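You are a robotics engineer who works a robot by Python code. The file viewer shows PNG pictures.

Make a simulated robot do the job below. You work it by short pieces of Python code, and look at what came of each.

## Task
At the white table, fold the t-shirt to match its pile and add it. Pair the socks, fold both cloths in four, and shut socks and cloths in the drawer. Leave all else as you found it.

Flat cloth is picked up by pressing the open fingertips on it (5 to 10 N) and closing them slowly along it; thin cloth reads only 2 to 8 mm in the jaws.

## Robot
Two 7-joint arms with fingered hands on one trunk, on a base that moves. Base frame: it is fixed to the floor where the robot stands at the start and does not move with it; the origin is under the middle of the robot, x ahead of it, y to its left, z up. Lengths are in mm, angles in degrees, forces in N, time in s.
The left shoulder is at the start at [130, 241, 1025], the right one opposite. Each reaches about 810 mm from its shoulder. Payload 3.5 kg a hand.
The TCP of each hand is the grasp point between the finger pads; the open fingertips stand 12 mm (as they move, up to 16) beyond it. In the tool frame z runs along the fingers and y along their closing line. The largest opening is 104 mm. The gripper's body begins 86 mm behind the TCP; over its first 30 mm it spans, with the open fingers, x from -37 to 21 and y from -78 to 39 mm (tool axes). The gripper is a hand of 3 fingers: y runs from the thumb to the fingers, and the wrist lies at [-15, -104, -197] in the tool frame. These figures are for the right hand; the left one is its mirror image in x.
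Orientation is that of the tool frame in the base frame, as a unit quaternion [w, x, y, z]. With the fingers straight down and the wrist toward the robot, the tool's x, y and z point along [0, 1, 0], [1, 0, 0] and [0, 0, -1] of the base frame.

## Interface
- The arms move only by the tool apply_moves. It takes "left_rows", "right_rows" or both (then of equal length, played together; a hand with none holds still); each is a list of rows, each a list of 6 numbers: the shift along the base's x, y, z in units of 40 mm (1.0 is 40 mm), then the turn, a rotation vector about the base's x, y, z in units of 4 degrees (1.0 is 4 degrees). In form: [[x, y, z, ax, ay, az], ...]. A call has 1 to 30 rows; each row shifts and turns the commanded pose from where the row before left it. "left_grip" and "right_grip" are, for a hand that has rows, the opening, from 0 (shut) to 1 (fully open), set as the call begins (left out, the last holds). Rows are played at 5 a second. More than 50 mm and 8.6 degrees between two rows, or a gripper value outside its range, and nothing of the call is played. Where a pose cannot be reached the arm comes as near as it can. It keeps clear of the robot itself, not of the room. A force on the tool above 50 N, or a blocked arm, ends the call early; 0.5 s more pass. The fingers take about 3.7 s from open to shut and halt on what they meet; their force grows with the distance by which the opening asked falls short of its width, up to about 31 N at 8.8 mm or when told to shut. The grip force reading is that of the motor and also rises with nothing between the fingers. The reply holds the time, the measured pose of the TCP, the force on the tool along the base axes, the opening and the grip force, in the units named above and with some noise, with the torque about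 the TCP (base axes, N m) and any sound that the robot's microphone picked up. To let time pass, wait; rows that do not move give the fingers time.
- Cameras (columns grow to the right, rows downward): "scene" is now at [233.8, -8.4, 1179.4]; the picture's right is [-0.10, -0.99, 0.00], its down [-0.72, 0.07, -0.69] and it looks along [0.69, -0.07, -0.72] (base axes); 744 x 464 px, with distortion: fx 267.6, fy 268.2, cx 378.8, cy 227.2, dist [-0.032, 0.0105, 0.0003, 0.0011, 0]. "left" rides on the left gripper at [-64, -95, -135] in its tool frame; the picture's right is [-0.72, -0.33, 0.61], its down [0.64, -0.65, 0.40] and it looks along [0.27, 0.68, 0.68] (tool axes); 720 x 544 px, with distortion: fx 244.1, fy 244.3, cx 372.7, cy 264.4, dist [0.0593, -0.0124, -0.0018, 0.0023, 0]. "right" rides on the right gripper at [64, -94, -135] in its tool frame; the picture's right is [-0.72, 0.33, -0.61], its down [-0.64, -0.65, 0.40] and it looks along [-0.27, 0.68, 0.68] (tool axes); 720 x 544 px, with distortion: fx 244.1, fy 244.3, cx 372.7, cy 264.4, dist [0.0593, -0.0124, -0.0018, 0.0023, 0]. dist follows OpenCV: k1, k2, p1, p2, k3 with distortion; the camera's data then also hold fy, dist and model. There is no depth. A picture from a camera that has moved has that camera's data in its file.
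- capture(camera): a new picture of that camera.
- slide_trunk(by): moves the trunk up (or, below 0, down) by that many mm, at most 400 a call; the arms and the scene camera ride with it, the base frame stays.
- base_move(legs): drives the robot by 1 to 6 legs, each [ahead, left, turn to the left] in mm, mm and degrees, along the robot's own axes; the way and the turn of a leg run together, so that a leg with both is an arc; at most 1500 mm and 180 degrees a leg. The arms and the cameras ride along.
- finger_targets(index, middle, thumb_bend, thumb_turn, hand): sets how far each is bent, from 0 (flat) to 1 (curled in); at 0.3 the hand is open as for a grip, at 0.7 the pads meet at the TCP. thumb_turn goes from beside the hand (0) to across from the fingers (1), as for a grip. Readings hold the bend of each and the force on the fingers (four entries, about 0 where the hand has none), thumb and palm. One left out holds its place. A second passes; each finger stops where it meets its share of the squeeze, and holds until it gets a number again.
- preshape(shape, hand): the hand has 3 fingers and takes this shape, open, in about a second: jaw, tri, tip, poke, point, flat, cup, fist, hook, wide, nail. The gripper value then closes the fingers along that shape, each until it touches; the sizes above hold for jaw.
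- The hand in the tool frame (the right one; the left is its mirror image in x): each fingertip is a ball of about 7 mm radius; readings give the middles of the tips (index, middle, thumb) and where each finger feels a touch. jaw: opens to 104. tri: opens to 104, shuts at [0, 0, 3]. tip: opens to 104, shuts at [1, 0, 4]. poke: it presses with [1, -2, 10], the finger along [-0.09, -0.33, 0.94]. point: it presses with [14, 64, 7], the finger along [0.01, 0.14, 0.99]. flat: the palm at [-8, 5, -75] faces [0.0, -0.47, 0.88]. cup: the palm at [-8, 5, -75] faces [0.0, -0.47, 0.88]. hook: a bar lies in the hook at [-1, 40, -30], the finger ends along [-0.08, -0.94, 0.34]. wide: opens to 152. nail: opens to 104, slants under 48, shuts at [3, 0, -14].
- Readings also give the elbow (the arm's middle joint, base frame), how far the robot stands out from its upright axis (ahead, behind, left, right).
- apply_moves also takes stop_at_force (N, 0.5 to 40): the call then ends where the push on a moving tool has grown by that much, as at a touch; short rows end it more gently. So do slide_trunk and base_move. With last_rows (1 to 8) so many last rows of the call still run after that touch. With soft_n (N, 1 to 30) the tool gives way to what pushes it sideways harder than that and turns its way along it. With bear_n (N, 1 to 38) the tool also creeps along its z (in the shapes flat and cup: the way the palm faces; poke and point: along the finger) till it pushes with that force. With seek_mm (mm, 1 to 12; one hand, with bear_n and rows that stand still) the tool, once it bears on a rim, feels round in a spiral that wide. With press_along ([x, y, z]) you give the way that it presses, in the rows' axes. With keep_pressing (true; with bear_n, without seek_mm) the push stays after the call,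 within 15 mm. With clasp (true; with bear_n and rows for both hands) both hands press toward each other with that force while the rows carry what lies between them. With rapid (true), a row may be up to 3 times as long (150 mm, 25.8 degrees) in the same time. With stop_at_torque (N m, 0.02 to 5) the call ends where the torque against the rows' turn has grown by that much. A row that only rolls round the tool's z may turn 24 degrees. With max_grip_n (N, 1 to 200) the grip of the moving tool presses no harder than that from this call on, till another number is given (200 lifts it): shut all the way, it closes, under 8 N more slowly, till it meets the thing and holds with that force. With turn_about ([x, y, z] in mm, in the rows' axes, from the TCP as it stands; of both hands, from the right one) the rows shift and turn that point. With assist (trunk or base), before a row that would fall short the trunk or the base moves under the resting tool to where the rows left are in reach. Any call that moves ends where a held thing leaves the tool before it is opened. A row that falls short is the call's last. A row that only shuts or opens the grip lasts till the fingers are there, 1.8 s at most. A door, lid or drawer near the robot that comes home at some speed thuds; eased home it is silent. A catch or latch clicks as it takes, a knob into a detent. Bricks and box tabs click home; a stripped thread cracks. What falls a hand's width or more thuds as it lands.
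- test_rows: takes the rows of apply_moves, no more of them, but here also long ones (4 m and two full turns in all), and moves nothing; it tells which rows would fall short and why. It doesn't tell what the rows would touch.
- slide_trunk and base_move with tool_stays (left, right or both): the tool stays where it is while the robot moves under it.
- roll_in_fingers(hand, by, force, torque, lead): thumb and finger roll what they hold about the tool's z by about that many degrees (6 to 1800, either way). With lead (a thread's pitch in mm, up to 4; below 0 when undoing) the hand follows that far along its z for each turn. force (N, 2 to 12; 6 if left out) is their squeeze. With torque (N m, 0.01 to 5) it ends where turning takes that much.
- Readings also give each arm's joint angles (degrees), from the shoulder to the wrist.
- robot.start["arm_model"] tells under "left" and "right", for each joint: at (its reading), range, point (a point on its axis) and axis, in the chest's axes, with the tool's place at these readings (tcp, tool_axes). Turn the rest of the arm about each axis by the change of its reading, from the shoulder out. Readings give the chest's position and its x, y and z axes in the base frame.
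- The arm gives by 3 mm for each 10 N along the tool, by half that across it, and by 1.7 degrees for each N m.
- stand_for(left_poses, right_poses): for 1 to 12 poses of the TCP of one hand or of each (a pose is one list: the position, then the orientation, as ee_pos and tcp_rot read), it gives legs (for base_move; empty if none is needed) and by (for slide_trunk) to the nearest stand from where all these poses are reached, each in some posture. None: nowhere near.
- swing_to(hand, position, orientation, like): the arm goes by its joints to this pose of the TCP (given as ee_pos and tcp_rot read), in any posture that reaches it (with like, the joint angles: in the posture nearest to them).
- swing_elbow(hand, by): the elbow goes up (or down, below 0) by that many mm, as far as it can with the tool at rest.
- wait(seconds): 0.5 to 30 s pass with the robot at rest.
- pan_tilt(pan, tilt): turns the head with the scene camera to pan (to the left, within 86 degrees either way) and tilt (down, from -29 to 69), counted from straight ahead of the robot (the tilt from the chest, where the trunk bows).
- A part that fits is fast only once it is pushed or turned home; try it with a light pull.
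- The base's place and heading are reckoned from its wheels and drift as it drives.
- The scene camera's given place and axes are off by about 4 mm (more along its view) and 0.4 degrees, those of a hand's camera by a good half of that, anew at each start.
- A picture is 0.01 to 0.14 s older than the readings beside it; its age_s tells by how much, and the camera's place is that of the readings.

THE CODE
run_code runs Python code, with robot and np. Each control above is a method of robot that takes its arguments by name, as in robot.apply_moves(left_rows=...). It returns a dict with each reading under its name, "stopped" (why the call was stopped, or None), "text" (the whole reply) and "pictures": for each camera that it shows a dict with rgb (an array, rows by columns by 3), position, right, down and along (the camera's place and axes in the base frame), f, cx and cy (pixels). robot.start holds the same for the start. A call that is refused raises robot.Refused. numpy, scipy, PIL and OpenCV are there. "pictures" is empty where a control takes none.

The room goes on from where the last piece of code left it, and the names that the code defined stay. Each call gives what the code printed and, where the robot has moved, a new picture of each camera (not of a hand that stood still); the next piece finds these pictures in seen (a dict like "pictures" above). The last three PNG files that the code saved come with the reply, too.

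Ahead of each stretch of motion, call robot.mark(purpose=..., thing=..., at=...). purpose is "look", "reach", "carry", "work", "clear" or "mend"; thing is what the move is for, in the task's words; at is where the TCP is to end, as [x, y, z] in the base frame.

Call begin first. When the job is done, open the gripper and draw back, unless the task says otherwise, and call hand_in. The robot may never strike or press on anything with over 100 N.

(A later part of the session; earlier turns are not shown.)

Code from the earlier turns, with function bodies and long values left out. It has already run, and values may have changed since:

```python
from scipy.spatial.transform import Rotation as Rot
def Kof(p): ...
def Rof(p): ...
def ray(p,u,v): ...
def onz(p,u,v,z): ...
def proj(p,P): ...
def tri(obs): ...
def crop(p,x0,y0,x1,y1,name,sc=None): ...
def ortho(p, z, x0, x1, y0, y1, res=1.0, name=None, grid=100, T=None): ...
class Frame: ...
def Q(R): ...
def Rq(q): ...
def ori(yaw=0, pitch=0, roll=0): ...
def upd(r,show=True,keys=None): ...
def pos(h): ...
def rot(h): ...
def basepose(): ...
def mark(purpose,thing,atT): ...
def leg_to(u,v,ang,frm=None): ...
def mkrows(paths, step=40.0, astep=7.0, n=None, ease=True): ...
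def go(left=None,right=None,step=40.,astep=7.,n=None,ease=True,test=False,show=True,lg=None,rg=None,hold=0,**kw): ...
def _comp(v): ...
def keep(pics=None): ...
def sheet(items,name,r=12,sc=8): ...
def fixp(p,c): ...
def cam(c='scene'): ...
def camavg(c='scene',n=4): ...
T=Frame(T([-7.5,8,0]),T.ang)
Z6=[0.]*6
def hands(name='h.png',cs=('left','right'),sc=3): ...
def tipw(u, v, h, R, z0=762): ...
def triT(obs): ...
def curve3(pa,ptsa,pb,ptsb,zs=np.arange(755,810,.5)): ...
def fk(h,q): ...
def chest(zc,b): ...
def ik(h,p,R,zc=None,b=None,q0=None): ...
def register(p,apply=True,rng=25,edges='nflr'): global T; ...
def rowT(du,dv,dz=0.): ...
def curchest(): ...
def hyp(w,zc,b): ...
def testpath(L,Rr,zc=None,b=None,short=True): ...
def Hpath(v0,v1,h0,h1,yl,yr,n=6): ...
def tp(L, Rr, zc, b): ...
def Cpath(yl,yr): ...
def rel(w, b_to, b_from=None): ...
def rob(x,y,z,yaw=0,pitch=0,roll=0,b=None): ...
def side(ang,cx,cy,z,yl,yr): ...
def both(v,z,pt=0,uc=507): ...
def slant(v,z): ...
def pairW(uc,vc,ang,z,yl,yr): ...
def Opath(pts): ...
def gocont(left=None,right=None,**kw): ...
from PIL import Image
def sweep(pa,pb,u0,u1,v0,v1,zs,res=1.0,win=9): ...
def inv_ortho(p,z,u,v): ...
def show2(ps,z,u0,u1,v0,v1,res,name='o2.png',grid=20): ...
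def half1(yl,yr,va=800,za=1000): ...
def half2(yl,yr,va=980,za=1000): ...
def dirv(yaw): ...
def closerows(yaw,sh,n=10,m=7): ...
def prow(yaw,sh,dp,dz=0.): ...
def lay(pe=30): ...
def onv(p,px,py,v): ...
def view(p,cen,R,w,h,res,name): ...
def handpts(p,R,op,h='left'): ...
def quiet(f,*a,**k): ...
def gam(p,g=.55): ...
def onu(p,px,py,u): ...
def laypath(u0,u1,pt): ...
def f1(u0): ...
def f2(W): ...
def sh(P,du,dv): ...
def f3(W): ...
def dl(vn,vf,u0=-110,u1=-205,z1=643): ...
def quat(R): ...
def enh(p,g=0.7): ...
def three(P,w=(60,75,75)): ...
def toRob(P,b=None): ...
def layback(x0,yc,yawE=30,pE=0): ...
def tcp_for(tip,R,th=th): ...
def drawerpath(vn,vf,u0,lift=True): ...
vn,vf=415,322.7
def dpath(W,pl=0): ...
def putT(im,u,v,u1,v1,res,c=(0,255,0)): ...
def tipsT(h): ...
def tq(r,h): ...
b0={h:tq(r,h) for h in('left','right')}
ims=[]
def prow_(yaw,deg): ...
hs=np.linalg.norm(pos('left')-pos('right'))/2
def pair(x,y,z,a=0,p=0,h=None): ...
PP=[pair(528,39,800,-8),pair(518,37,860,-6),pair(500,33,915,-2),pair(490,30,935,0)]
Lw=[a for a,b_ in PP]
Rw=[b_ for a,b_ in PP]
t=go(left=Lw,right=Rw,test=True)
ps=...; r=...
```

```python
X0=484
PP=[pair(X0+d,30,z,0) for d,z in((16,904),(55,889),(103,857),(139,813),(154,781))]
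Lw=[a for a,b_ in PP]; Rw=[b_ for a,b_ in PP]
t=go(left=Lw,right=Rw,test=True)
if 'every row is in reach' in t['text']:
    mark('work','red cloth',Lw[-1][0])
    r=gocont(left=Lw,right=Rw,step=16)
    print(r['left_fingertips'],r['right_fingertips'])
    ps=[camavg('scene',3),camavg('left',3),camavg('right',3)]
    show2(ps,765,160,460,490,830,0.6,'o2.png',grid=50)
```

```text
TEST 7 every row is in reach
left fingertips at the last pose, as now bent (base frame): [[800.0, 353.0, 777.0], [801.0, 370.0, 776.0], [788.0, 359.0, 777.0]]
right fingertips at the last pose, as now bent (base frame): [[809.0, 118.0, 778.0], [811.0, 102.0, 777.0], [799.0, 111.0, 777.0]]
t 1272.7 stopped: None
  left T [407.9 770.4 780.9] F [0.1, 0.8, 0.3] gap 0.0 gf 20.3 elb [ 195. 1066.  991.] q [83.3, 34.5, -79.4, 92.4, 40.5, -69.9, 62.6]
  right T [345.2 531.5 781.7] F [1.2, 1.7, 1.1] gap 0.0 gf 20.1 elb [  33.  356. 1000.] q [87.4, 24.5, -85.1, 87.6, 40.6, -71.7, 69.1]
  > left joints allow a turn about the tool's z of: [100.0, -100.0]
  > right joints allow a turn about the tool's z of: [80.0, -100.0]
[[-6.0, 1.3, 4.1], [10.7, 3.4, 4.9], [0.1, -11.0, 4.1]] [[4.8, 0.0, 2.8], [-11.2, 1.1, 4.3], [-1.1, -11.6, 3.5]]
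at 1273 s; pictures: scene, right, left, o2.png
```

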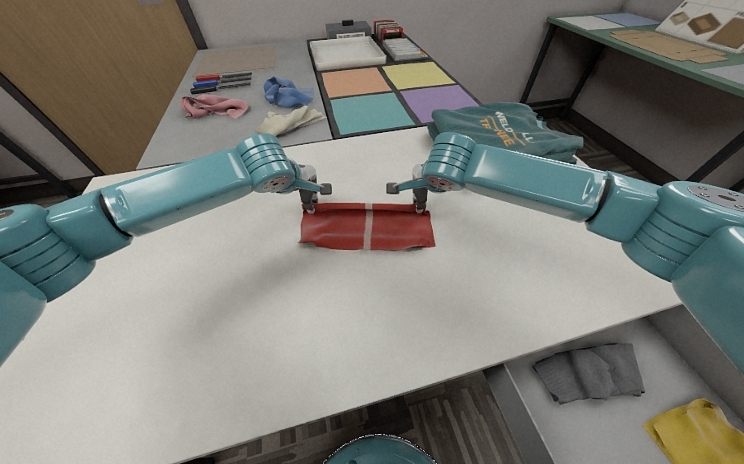

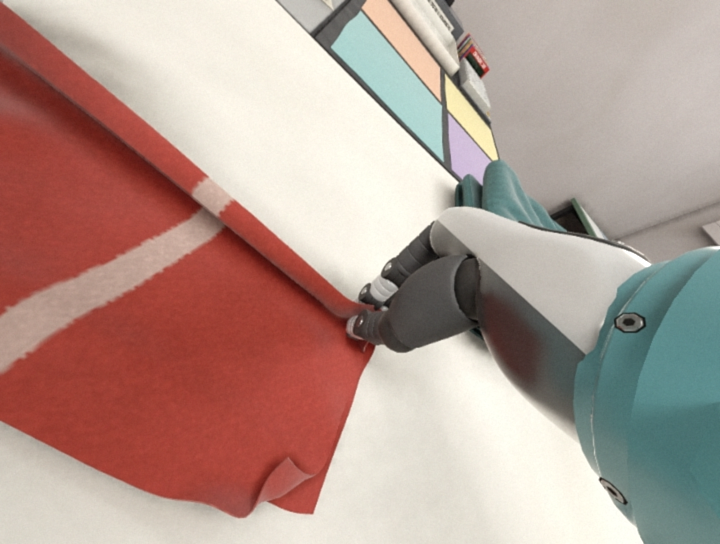

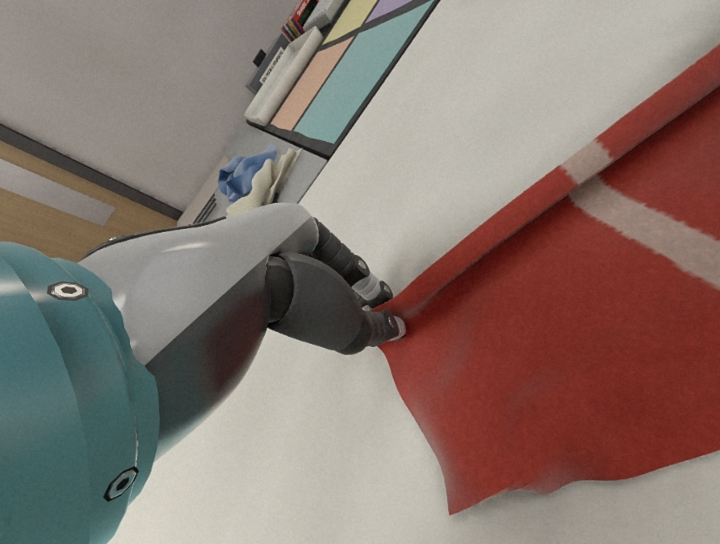

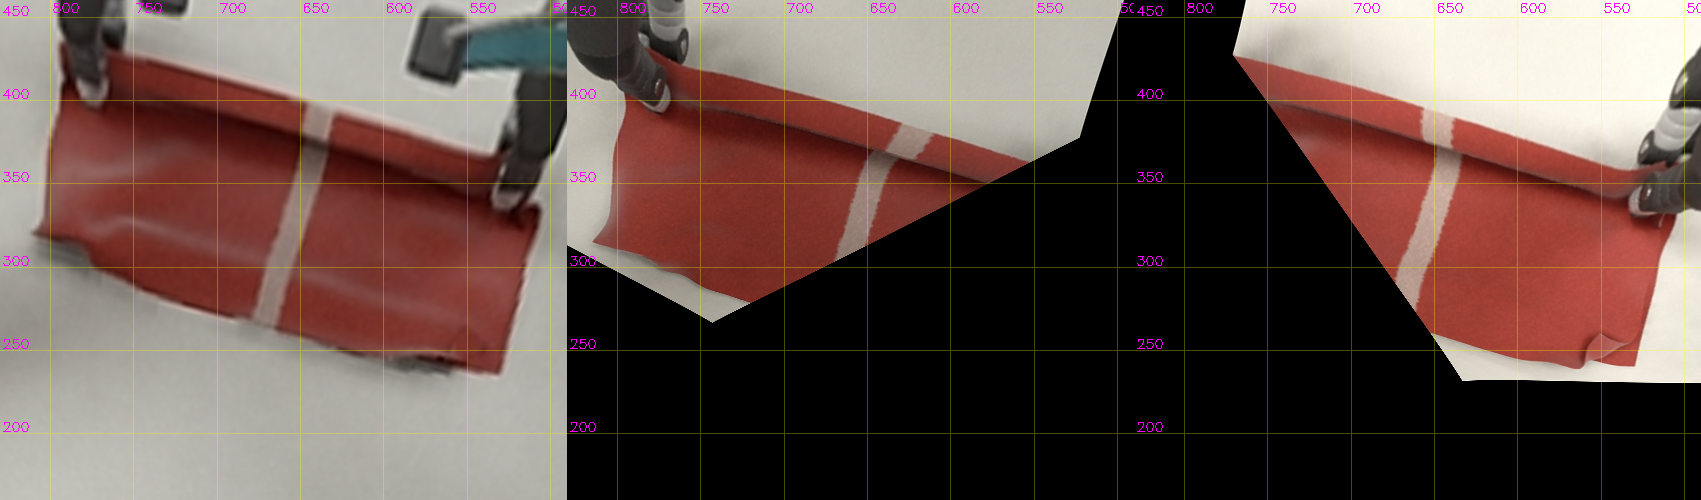

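```python
mark('clear','red cloth',pair(X0+195,30,805)[0][0])
a,b_=pair(X0+156,30,777.5)
r=gocont(left=[a],right=[b_],step=6,show=False)
r=robot.apply_moves(left_rows=[Z6]*3,right_rows=[Z6]*3,left_grip=0.2,right_grip=0.2); upd(r,False)
PP=[pair(X0+175,30,778.5),pair(X0+195,30,780),pair(X0+203,30,800)]
r=gocont(left=[a for a,b_ in PP],right=[b_ for a,b_ in PP],step=11)
ps=[camavg('scene',3),camavg('left',3),camavg('right',3)]
show2(ps,765,190,470,490,830,0.6,'o2.png',grid=50)
```

```text
t 1276.6 stopped: None
  left T [454.4 757.2 799.3] F [-0.1, 1.0, -0.1] gap 21.2 gf 0.0 elb [ 206. 1034. 1004.] q [87.1, 28.5, -78.4, 78.1, 45.6, -66.4, 54.6]
  right T [392.  519.5 800.1] F [0.8, 1.3, -0.5] gap 22.3 gf 0.1 elb [  52.  381. 1011.] q [89.8, 18.9, -82.4, 72.9, 44.7, -67.8, 59.8]
  > left joints allow a turn about the tool's z of: [80.0, -70.0]
  > right joints allow a turn about the tool's z of: [60.0, -70.0]
at 1277 s; pictures: scene, right, left, o2.png
```

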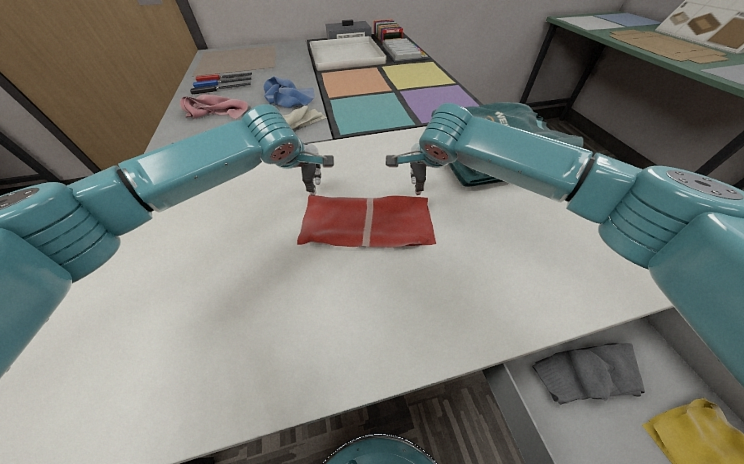

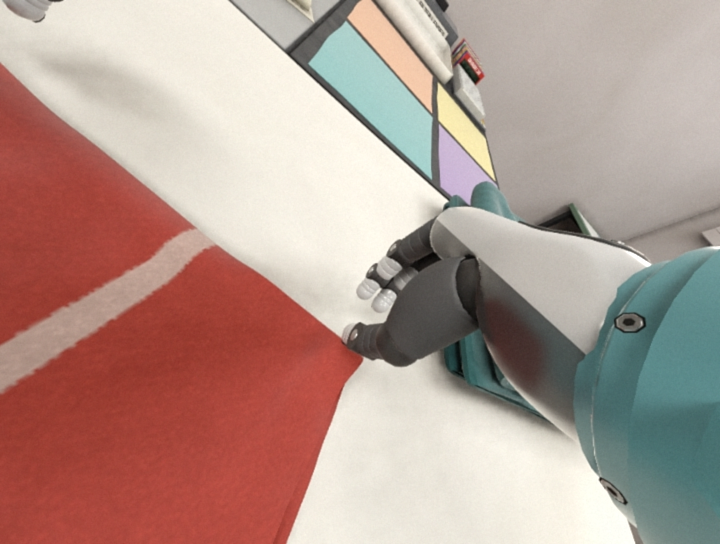

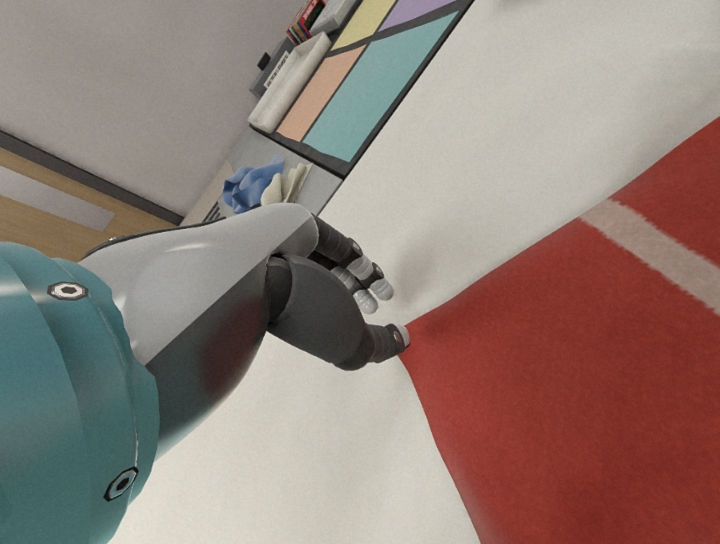

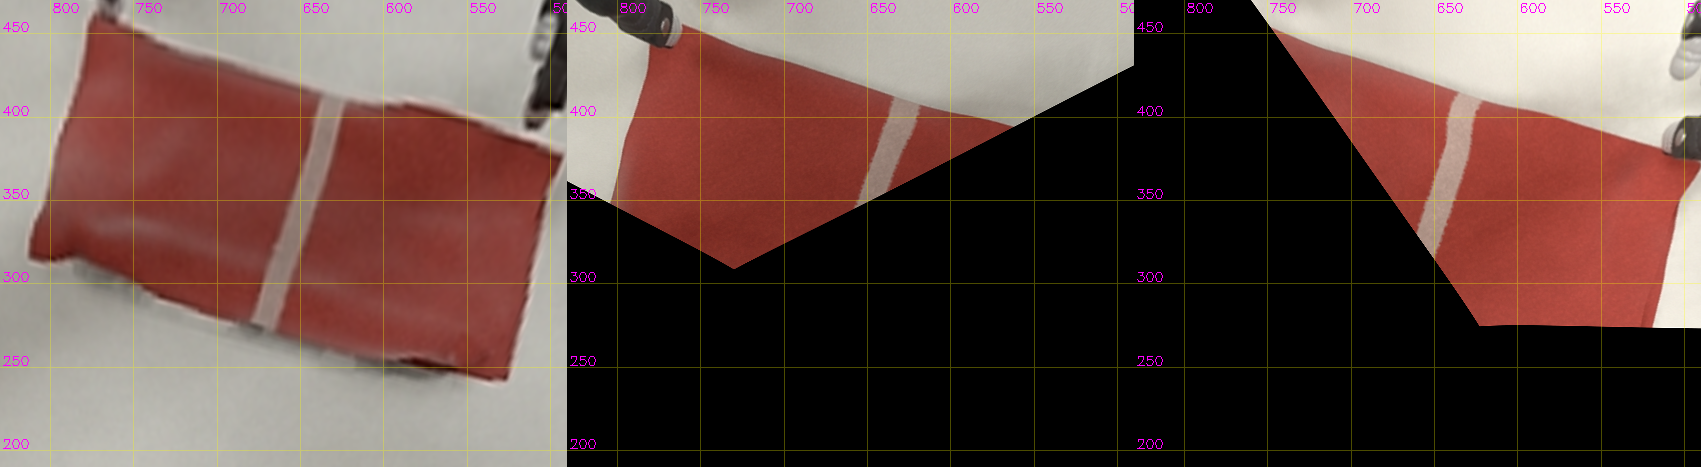

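```python
for nme in('Ld','Rd','Lf','Rf','L0','R0w'):
    v=globals()[nme]
    try: print(nme,[(np.round(a).tolist(),np.round(b_[:,1],2).tolist()) for a,b_ in v])
    except Exception as e: print(nme,v)
print(vn,vf)
for P_ in((390,639,772),(385,641,772),(380,643,772)):
    print(toRob(np.array(P_)))
    t=go(right=[((330,560,830),ori(30)),((P_[0],P_[1],800),ori(72)),(P_,ori(73))],test=True)
ps=[camavg('scene',8),ps[1],ps[2]]
crop(enh(ps[0],0.7),285,185,445,260,'s.png')
```

```text
Ld [([-208, 412, 860], [-1.0, 0.0, 0.0]), ([-263, 412, 815], [-1.0, 0.0, 0.0]), ([-268, 412, 772], [-1.0, 0.0, 0.0]), ([-254, 412, 750], [-1.0, 0.0, 0.0]), ([-216, 412, 738], [-1.0, 0.0, 0.0]), ([-170, 412, 706], [-1.0, 0.0, 0.0]), ([-138, 412, 672], [-1.0, 0.0, 0.0]), ([-125, 412, 646], [-1.0, 0.0, 0.0])]
Rd [([-208, 320, 860], [1.0, 0.0, 0.0]), ([-263, 320, 815], [1.0, 0.0, 0.0]), ([-268, 320, 772], [1.0, 0.0, 0.0]), ([-254, 320, 750], [1.0, 0.0, 0.0]), ([-216, 320, 738], [1.0, 0.0, 0.0]), ([-170, 320, 706], [1.0, 0.0, 0.0]), ([-138, 320, 672], [1.0, 0.0, 0.0]), ([-125, 320, 646], [1.0, 0.0, 0.0])]
Lf (array([-218.18558733,  252.97932399,  930.        ]), array([[ 0.22496261, -0.9743674 ,  0.        ],
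       [-0.9743674 , -0.22496261,  0.        ],
       [ 0.        ,  0.        , -1.        ]]))
Rf (array([-196.30502709,  163.5967693 ,  930.        ]), array([[-0.22496261,  0.9743674 ,  0.        ],
       [ 0.9743674 ,  0.22496261,  0.        ],
       [ 0.        ,  0.        , -1.        ]]))
L0 [([-165, 350, 905], [-0.99, -0.14, 0.0])]
R0w [([-158, 258, 905], [0.99, 0.12, 0.0])]
415 322.7
[654.8  22.2 772. ]
TEST 16 right hand would fall short: row 15, 16 (row 15: the arm is stretched; short by 4.0 mm and 1.0 degrees; the last pose is in reach with the trunk moved by -100.0 mm; with assist the robot looks for a place from which the rows are in reach)
right fingertips at the last pose, as now bent (base frame): [[815.0, 246.0, 768.0], [832.0, 247.0, 768.0], [821.0, 210.0, 769.0]]
[649.4  22.9 772. ]
TEST 16 right hand would fall short: row 16 (row 16: the arm is stretched; short by 10.0 mm and 0.0 degrees; the last pose is in reach with the trunk moved by -100.0 mm; with assist the robot looks for a place from which the rows are in reach)
right fingertips at the last pose, as now bent (base frame): [[809.0, 247.0, 768.0], [826.0, 247.0, 768.0], [815.0, 211.0, 769.0]]
[644.1  23.6 772. ]
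TEST 16 every row is in reach
right fingertips at the last pose, as now bent (base frame): [[804.0, 247.0, 768.0], [821.0, 247.0, 768.0], [810.0, 211.0, 769.0]]
at 1277 s; pictures: scene, s.png
```

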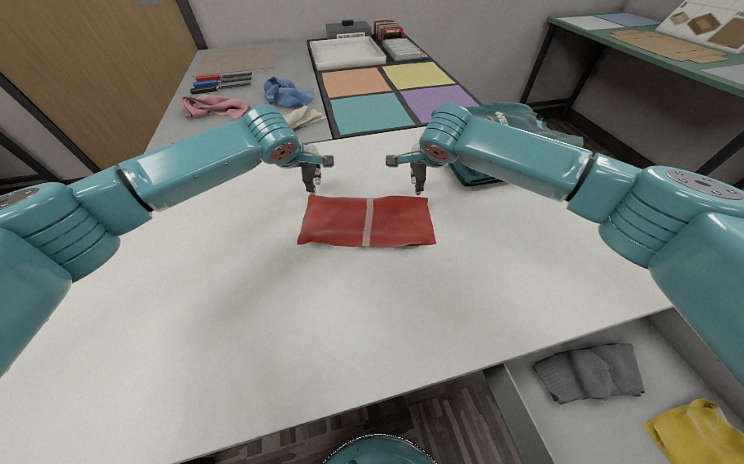

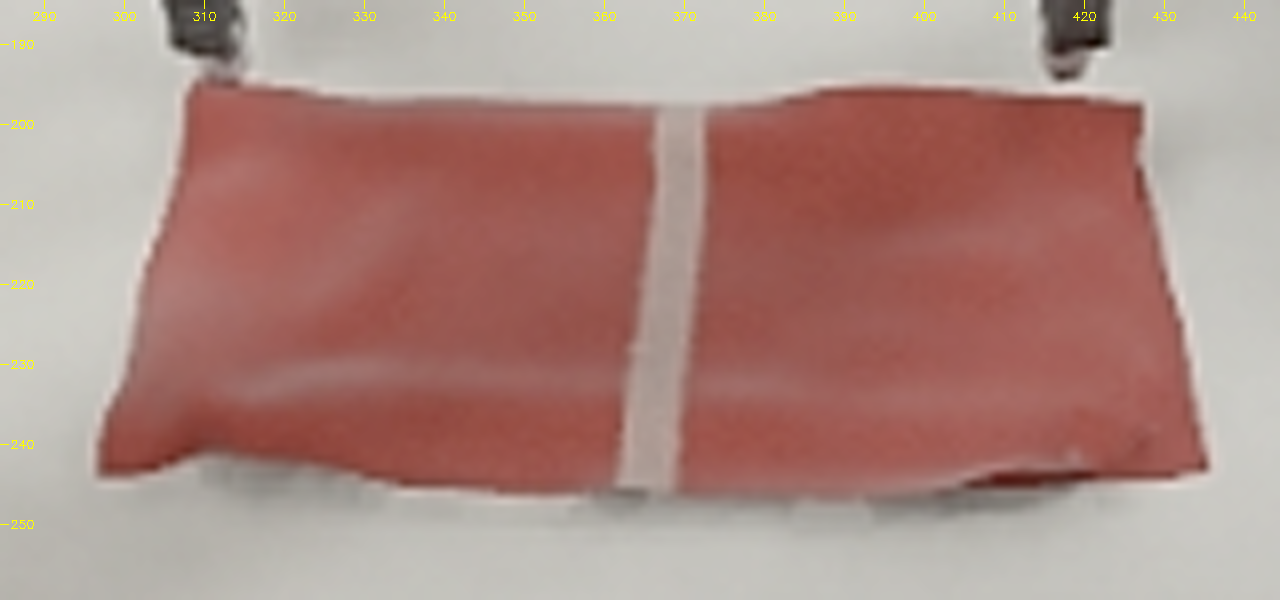

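```python
ya=-16.5
e2=dirv(ya)[:2] if len(dirv(ya))>2 else dirv(ya); e1=np.array([-e2[1],e2[0]])
PF=np.array([389.,640.]); PN=np.array([297.,667.])
def fpath(W,PN,PF,ya,pr=30,pl=-12):
    e2=np.array([np.cos(np.radians(ya)),np.sin(np.radians(ya))]); e1=np.array([-e2[1],e2[0]])
    return [(np.r_[PN-e1*d,z],ori(ya-90,-pl*s*-1 if False else pl*s)) for d,z,s in W],[(np.r_[PF-e1*d,z],ori(ya+90,pr*s)) for d,z,s in W]
W=[(0,800,0),(0,772,0),(0,860,0),(-10,925,0),(6,904,0),(45,889,.2),(93,857,.5),(129,813,.8),(144,781,1)]
Lw,Rw=fpath(W,PN,PF,ya,0,0)
zc=curchest() if True else None; print(zc)
```

```text
(array([-163.75151735,  759.70095301, 1085.        ]), array([[ 0.93725531,  0.25620989,  0.23623894],
       [-0.2484793 ,  0.96658137, -0.0626643 ],
       [-0.2444    ,  0.        ,  0.9697    ]]))
at 1277 s; pictures: none, as the robot has not moved
```

```python
def hypb(w,b):
    b0=basepose(); M=Rot.from_euler('z',b0[2]-b[2],degrees=True).as_matrix()
    return (np.array([b0[0],b0[1],0])+M@(np.array(w[0],float)-np.array([b[0],b[1],0])),M@w[1])
def short(t): return ' | '.join(x[:150] for x in t.split('\n') if 'fingertips' not in x)
def testb(Lw,Rw,b): return testpath([hypb(w,b) for w in Lw] if Lw else None,[hypb(w,b) for w in Rw] if Rw else None)
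W=[(0,800,0),(0,770,0),(0,860,0),(-10,925,0),(6,904,0),(45,889,.2),(93,857,.5),(129,813,.8),(144,781,1),(185,780,1)]
Lw,Rw=fpath(W,PN,PF,ya,30,-12)
preL=[((380,760,840),ori(-60)),((310,700,830),ori(-100))]; preR=[((330,520,840),ori(20)),((380,580,830),ori(65))]
for b in [(-249,784,-14.7),(-240,795,-14.7),(-245,784,-8),(-242,790,-8),(-242,790,-4)]:
    print(b,testb(preL+Lw,preR+Rw,b))
```

```text
(-249, 784, -14.7) right hand would fall short: row 3, 4, 6, 12 (row 3: the arm is stretched; short by 7.0 mm and 1.0 degrees; the last pose is in reach with the trunk moved by -100.0 mm; w
(-240, 795, -14.7) left hand would fall short: row 12 (row 12: joint 2 at its end (1 is at the shoulder); short by 5.0 mm and 0.0 degrees; no clear posture reaches the last pose from here;  | right hand would fall short: row 12 (row 12: the arm is stretched; short by 10.0 mm and 0.0 degrees; the last pose is in reach with the trunk moved by -100.0 mm; with ass
(-245, 784, -8) left hand would fall short: row 11, 12 (row 11: joint 2 at its end (1 is at the shoulder); short by 12.0 mm and 1.0 degrees; no clear posture reaches the last pose from h
(-242, 790, -8) left hand would fall short: row 11, 12 (row 11: joint 2 at its end (1 is at the shoulder); short by 20.0 mm and 1.0 degrees; no clear posture reaches the last pose from h
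(-242, 790, -4) left hand would fall short: row 10, 11, 12 (row 10: joint 2 at its end (1 is at the shoulder); short by 27.0 mm and 2.0 degrees; no clear posture reaches the last pose fr
at 1277 s; pictures: scene
```

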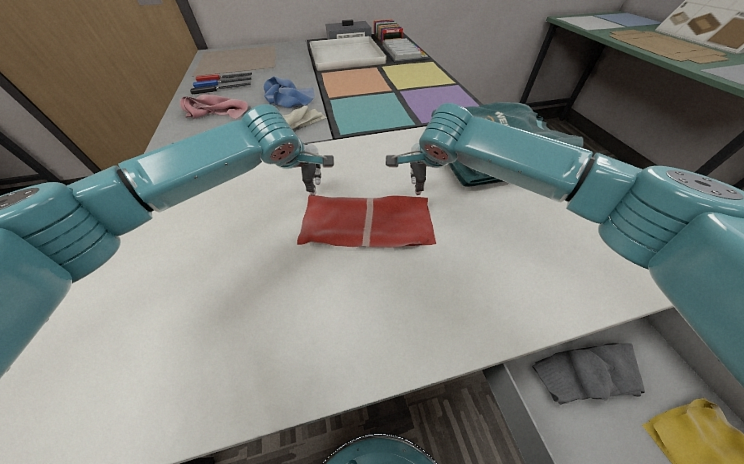

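```python
def fpath(W,PN,PF,ya,pr=30,pl=-12):
    e2=np.array([np.cos(np.radians(ya)),np.sin(np.radians(ya))]); e1=np.array([-e2[1],e2[0]])
    return [(np.r_[PN-e1*d-e2*k,z],ori(ya-90,pl*s)) for d,k,z,s in W],[(np.r_[PF-e1*d-e2*k,z],ori(ya+90,pr*s)) for d,k,z,s in W]
d0=-45; K=70
W=[(0,0,800,0),(0,0,770,0),(-5,15,850,0),(d0,K,930,0),(d0+16,K,904,0),(d0+55,K,889,.2),(d0+103,K,857,.5),(d0+139,K,813,.8),(d0+154,K,781,1),(d0+195,K,780,1)]
Lw,Rw=fpath(W,PN,PF,ya,30,-12)
for b in [(-249,784,-14.7),(-238,784,-14.7),(-240,790,-12),(-245,784,-10)]:
    print(b,testb(preL+Lw,preR+Rw,b))
```

```text
(-249, 784, -14.7) right hand would fall short: row 3, 4 (row 3: the arm is stretched; short by 7.0 mm and 1.0 degrees; another posture of the arm reaches the last pose; with assist the rob
(-238, 784, -14.7) every row is in reach
(-240, 790, -12) every row is in reach
(-245, 784, -10) every row is in reach
at 1277 s; pictures: scene
```

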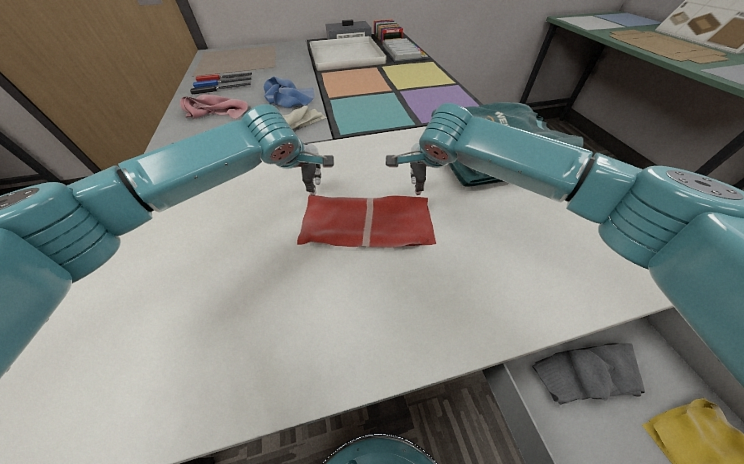

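```python
mark('reach','red cloth',(297,667,800))
r=robot.base_move(legs=[leg_to(-241,787,-11.5)]); upd(r,False); print(r['stopped'],basepose())
register(camavg('scene',4)); print(basepose(),pos('left'),pos('right'))
Lw=[((410,770,835),ori(-45)),((335,725,835),ori(-85)),((298,672,802),ori(-106.5))]
Rw=[((365,530,830),ori(5)),((295,535,828),ori(32)),((250,545,802),ori(50))]
t=go(left=Lw,right=Rw,test=True)
if 'every row is in reach' in t['text']:
    r=go(left=Lw,right=Rw,step=30,astep=7.5,lg=0.55,rg=0.1)
    ps=[camavg('scene',3),camavg('left',3),camavg('right',3)]
    show2(ps,765,190,480,480,840,0.6,'o2.png',grid=50)
    three(np.array([255,550,770]),(50,70,70))
```

```text
None [-241.09212532  782.4216563   -11.52442232]
reg [-0.85 12.77  0.11] {'n': (30, -0.3), 'f': (15, -4.9), 'l': (0, 0.0), 'r': (1, 0.0)}
[-240.06395279  770.73089056  -11.62995022] [463.81070774 786.58466816 798.8       ] [414.41034745 545.34890298 799.9       ]
TEST 17 every row is in reach
left fingertips at the last pose, as now bent (base frame): [[713.0, 227.0, 799.0], [730.0, 228.0, 799.0], [718.0, 263.0, 800.0]]
right fingertips at the last pose, as now bent (base frame): [[712.0, 128.0, 798.0], [727.0, 122.0, 798.0], [703.0, 93.0, 799.0]]
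t 1281.3 stopped: None
  left T [298.  671.6 802.3] F [-1.5, -1.5, -1.2] gap 55.8 gf 0.0 elb [ 203. 1011.  993.] q [85.0, 20.9, -75.4, 77.7, 96.6, -65.8, -45.7]
  right T [249.9 545.  802.2] F [2.2, -0.2, -0.6] gap 11.2 gf 0.0 elb [ -17.  273. 1014.] q [85.7, 47.8, -81.7, 107.0, 79.0, -51.5, -4.0]
  > left joints allow a turn about the tool's z of: [60.0, -200.0]
  > right joints allow a turn about the tool's z of: [160.0, -160.0]
at 1281 s; pictures: scene, right, left, l.png, r.png, s.png
```

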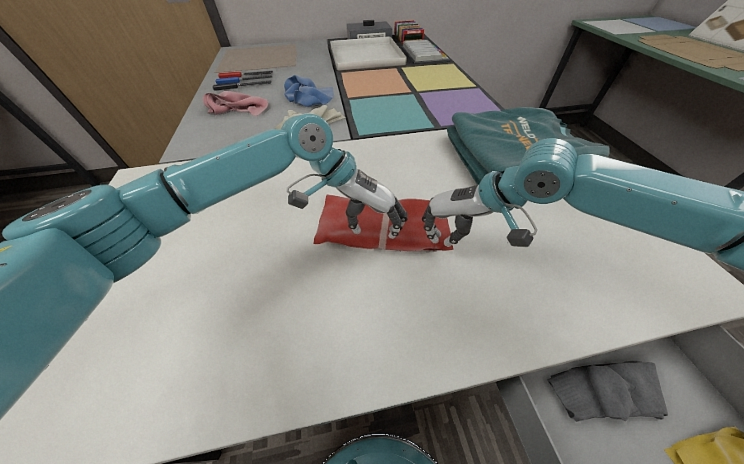

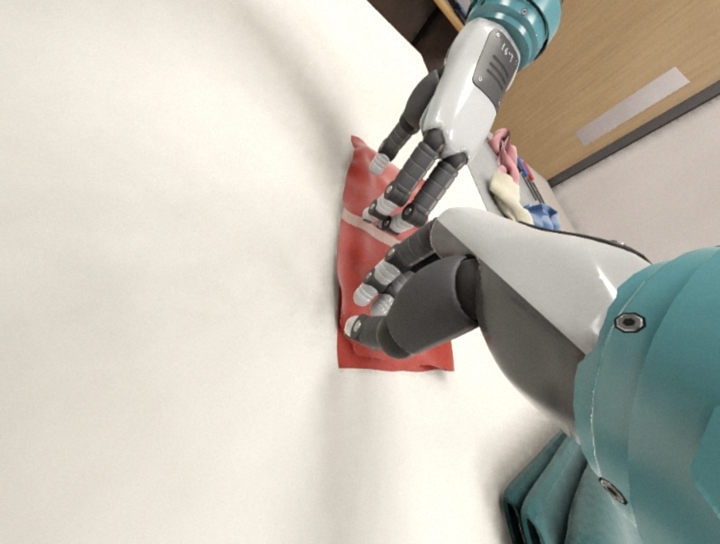

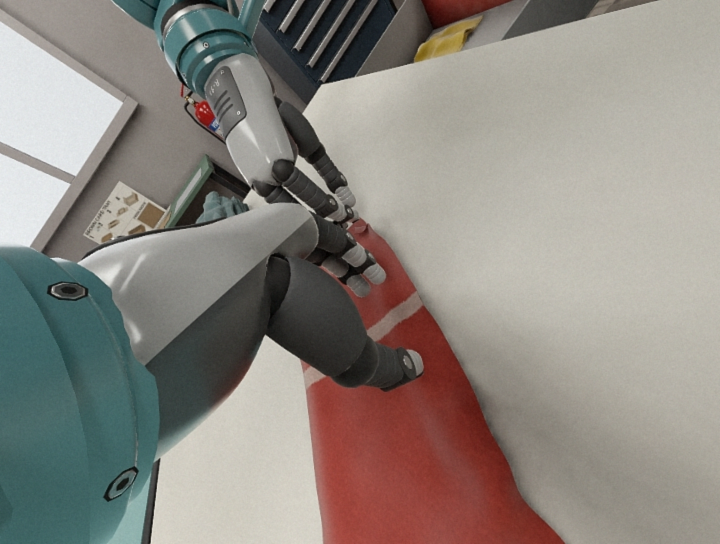

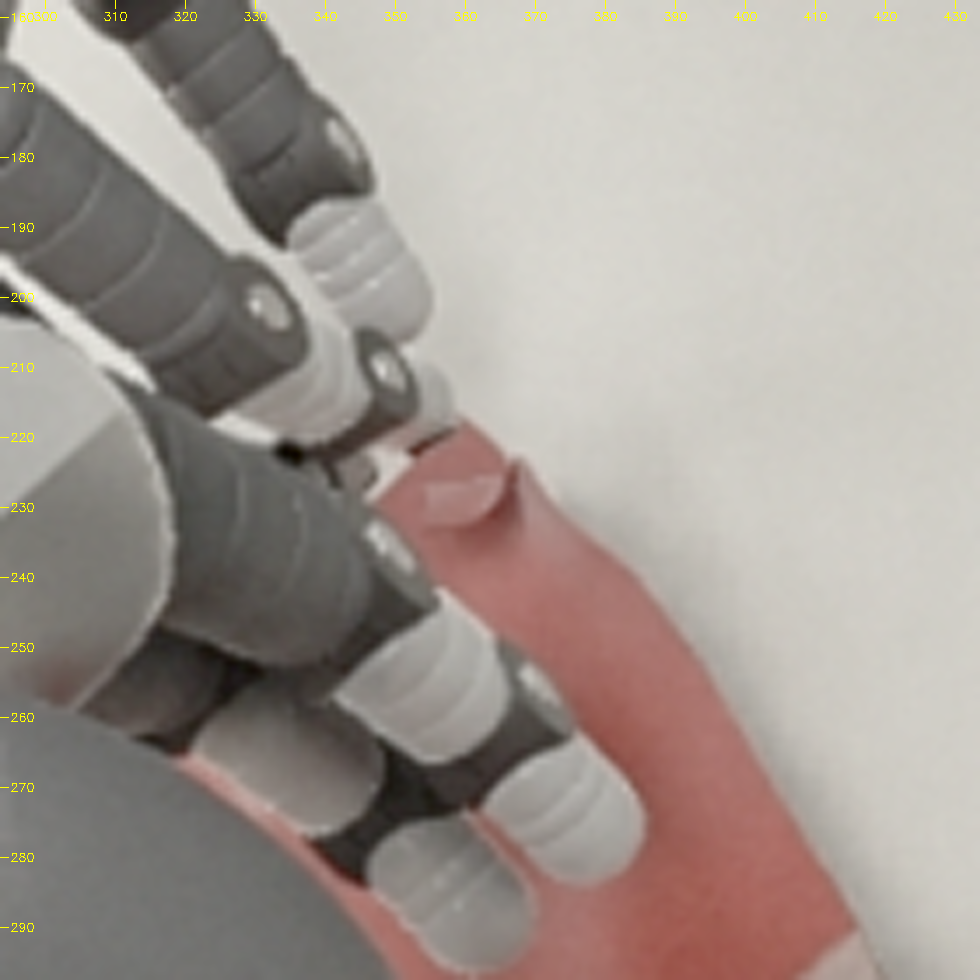

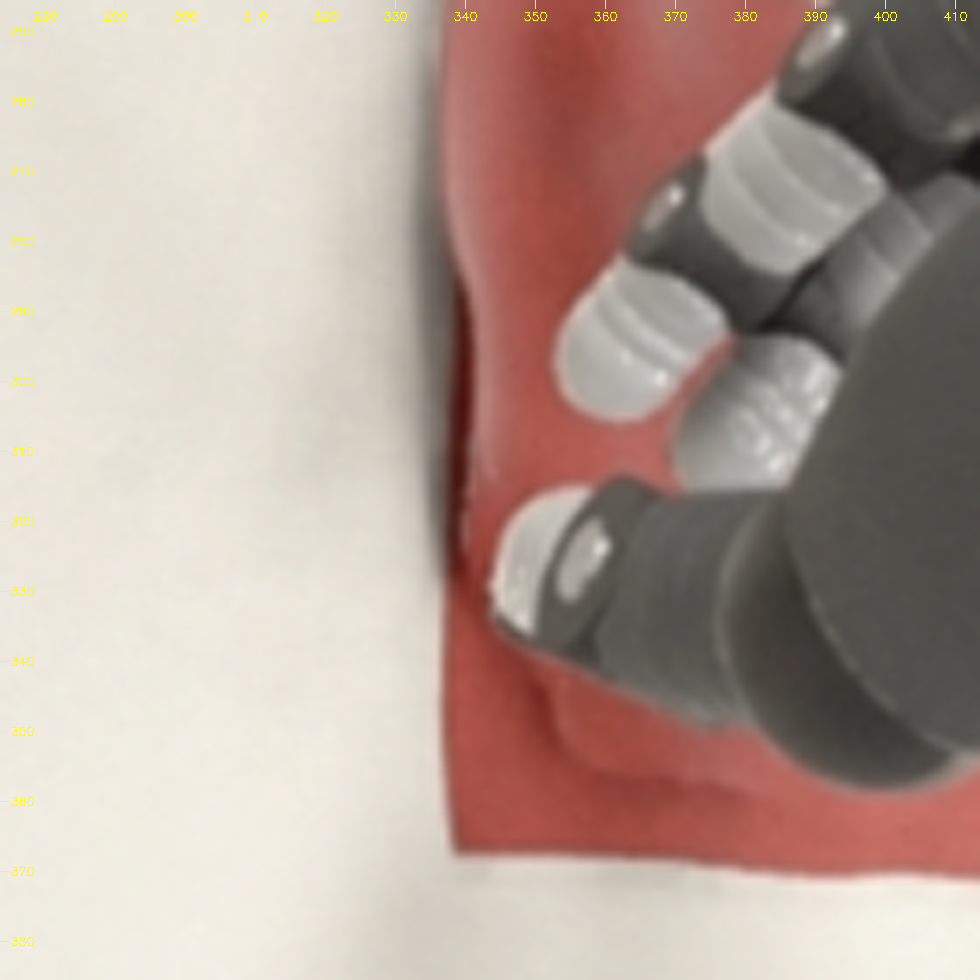

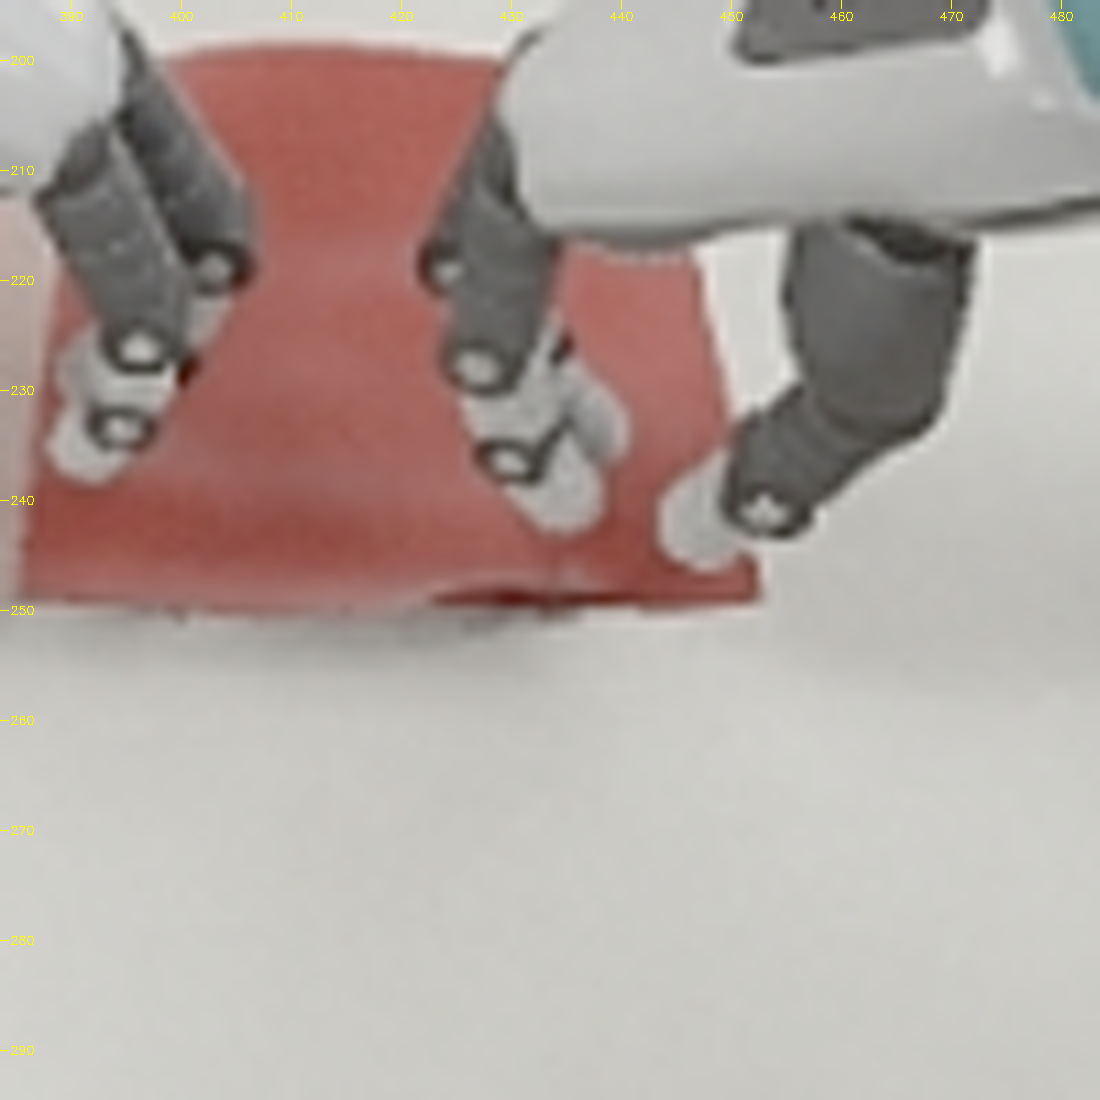

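```python
ims=[]
for p in ps:
    im=ortho(p,765,200,480,460,820,0.55,T=T,grid=50)
    for h in('left','right'):
        for w in tipsT(h): putT(im,w[0],w[1],480,820,0.55)
    ims.append(im)
Image.fromarray(np.hstack(ims)).save('o2.png')
Image.fromarray(np.hstack([ortho(ps[0],761,-100,420,-100,560,1.0,T=T,grid=50),ortho(ps[1],761,-100,420,-100,560,1.0,T=T,grid=50)])).save('o.png')
```

```text
at 1281 s; pictures: o2.png, o.png
```

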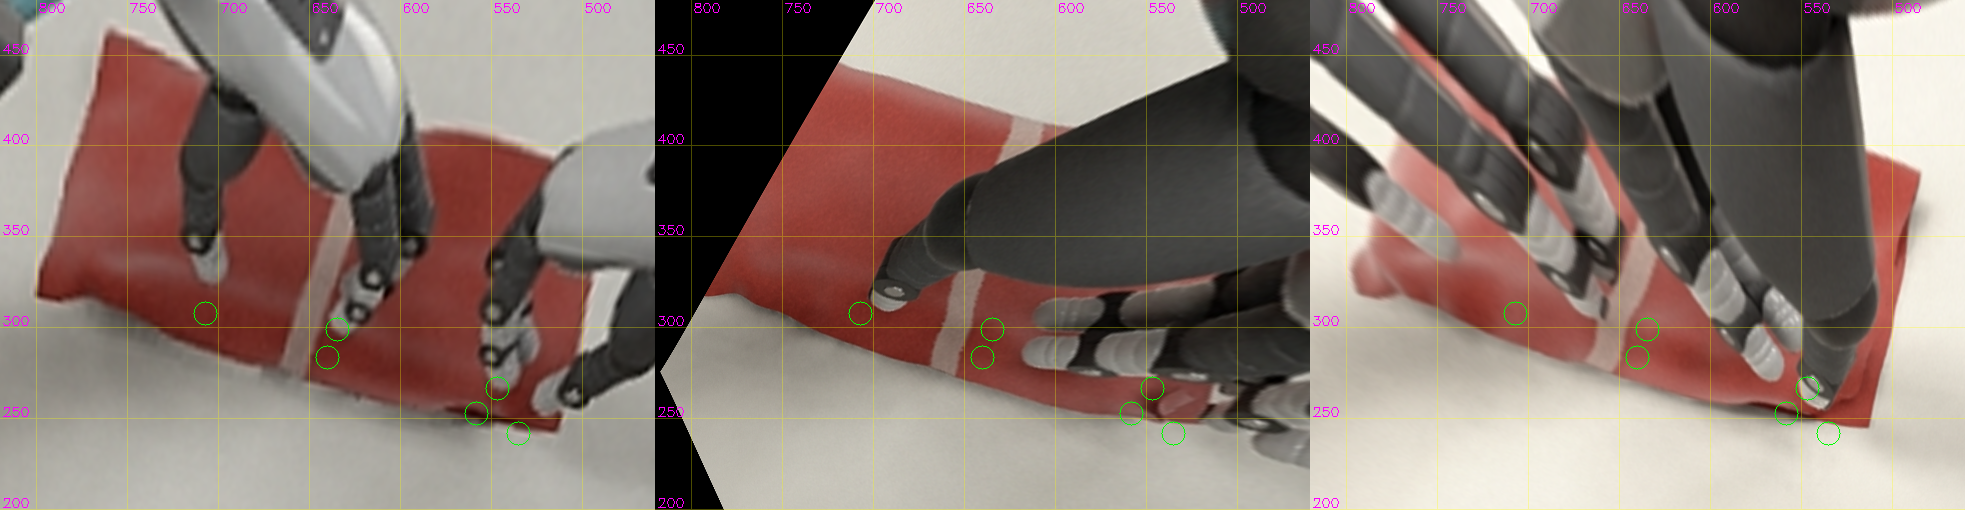

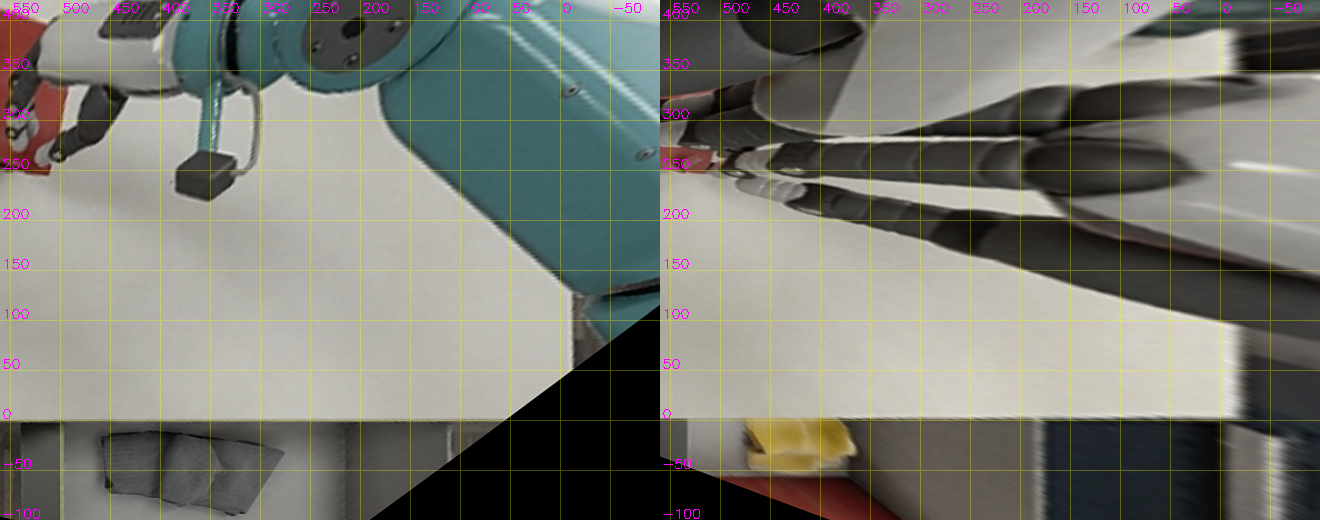

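```python
T=Frame(T([0,-12.5,0]),T.ang); print(basepose(),pos('left'),pos('right'))
Lw=[((295,669,795),ori(-106.5,0.3)),((294,666.5,781),ori(-106.5,0.3))]
Rw=[((272,567,798),ori(50)),((277,572,779),ori(50))]
t=go(left=Lw,right=Rw,test=True)
if 'every row is in reach' in t['text']:
    mark('reach','red cloth',Lw[-1][0])
    r=go(left=Lw,right=Rw,step=12,rg=0.02,hold=1,show=False)
    b0={h:tq(r,h) for h in('left','right')}
    r=robot.apply_moves(left_rows=[Z6]*5,bear_n=7,keep_pressing=True); upd(r,False)
    t_,f_=tq(r,'left'); dt=t_-b0['left'][0]; df=f_-b0['left'][1]; print(pos('left'),dt,df,dt[0]/df[2]*1000)
    mark('work','red cloth',(232,520,790))
    r=go(right=[((270,564,775.5),ori(50)),((255,547,774.5),ori(50)),((240,530,774),ori(50)),((232,520,792),ori(50))],step=8)
    ps=[camavg('scene',3),camavg('left',3),camavg('right',3)]
    three(np.array([255,550,770]),(50,50,70))
```

```text
[-240.06395279  783.23089056  -11.62995022] [298.04792022 684.1433428  802.3       ] [249.94760403 557.52328285 802.2       ]
TEST 2 every row is in reach
left fingertips at the last pose, as now bent (base frame): [[715.0, 192.0, 777.0], [732.0, 192.0, 777.0], [720.0, 264.0, 778.0]]
right fingertips at the last pose, as now bent (base frame): [[731.0, 145.0, 775.0], [747.0, 138.0, 775.0], [727.0, 119.0, 776.0]]
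[294.79781358 667.34909358 772.6       ] [-0.08001994  0.02807895  0.09063659] [-1.56712372 -1.1549148  -9.43447019] 8.481656873136508
t 1287.6 stopped: None
  left T [293.5 664.8 772.5] F [-1.2, -2.5, 7.2] gap 45.7 gf 0.8 elb [ 198. 1005.  976.] q [82.2, 17.4, -76.0, 73.9, 94.4, -63.2, -47.2]
  right T [232.3 522.1 793.4] F [2.2, -0.8, -0.5] gap 2.2 gf 0.0 elb [ -48.  266. 1016.] q [84.1, 54.7, -81.9, 109.3, 82.2, -48.9, -10.1]
  > left_still pressing with: 7
  > right joints allow a turn about the tool's z of: [160.0, -170.0]
at 1288 s; pictures: scene, right, left, l.png, r.png, s.png
```

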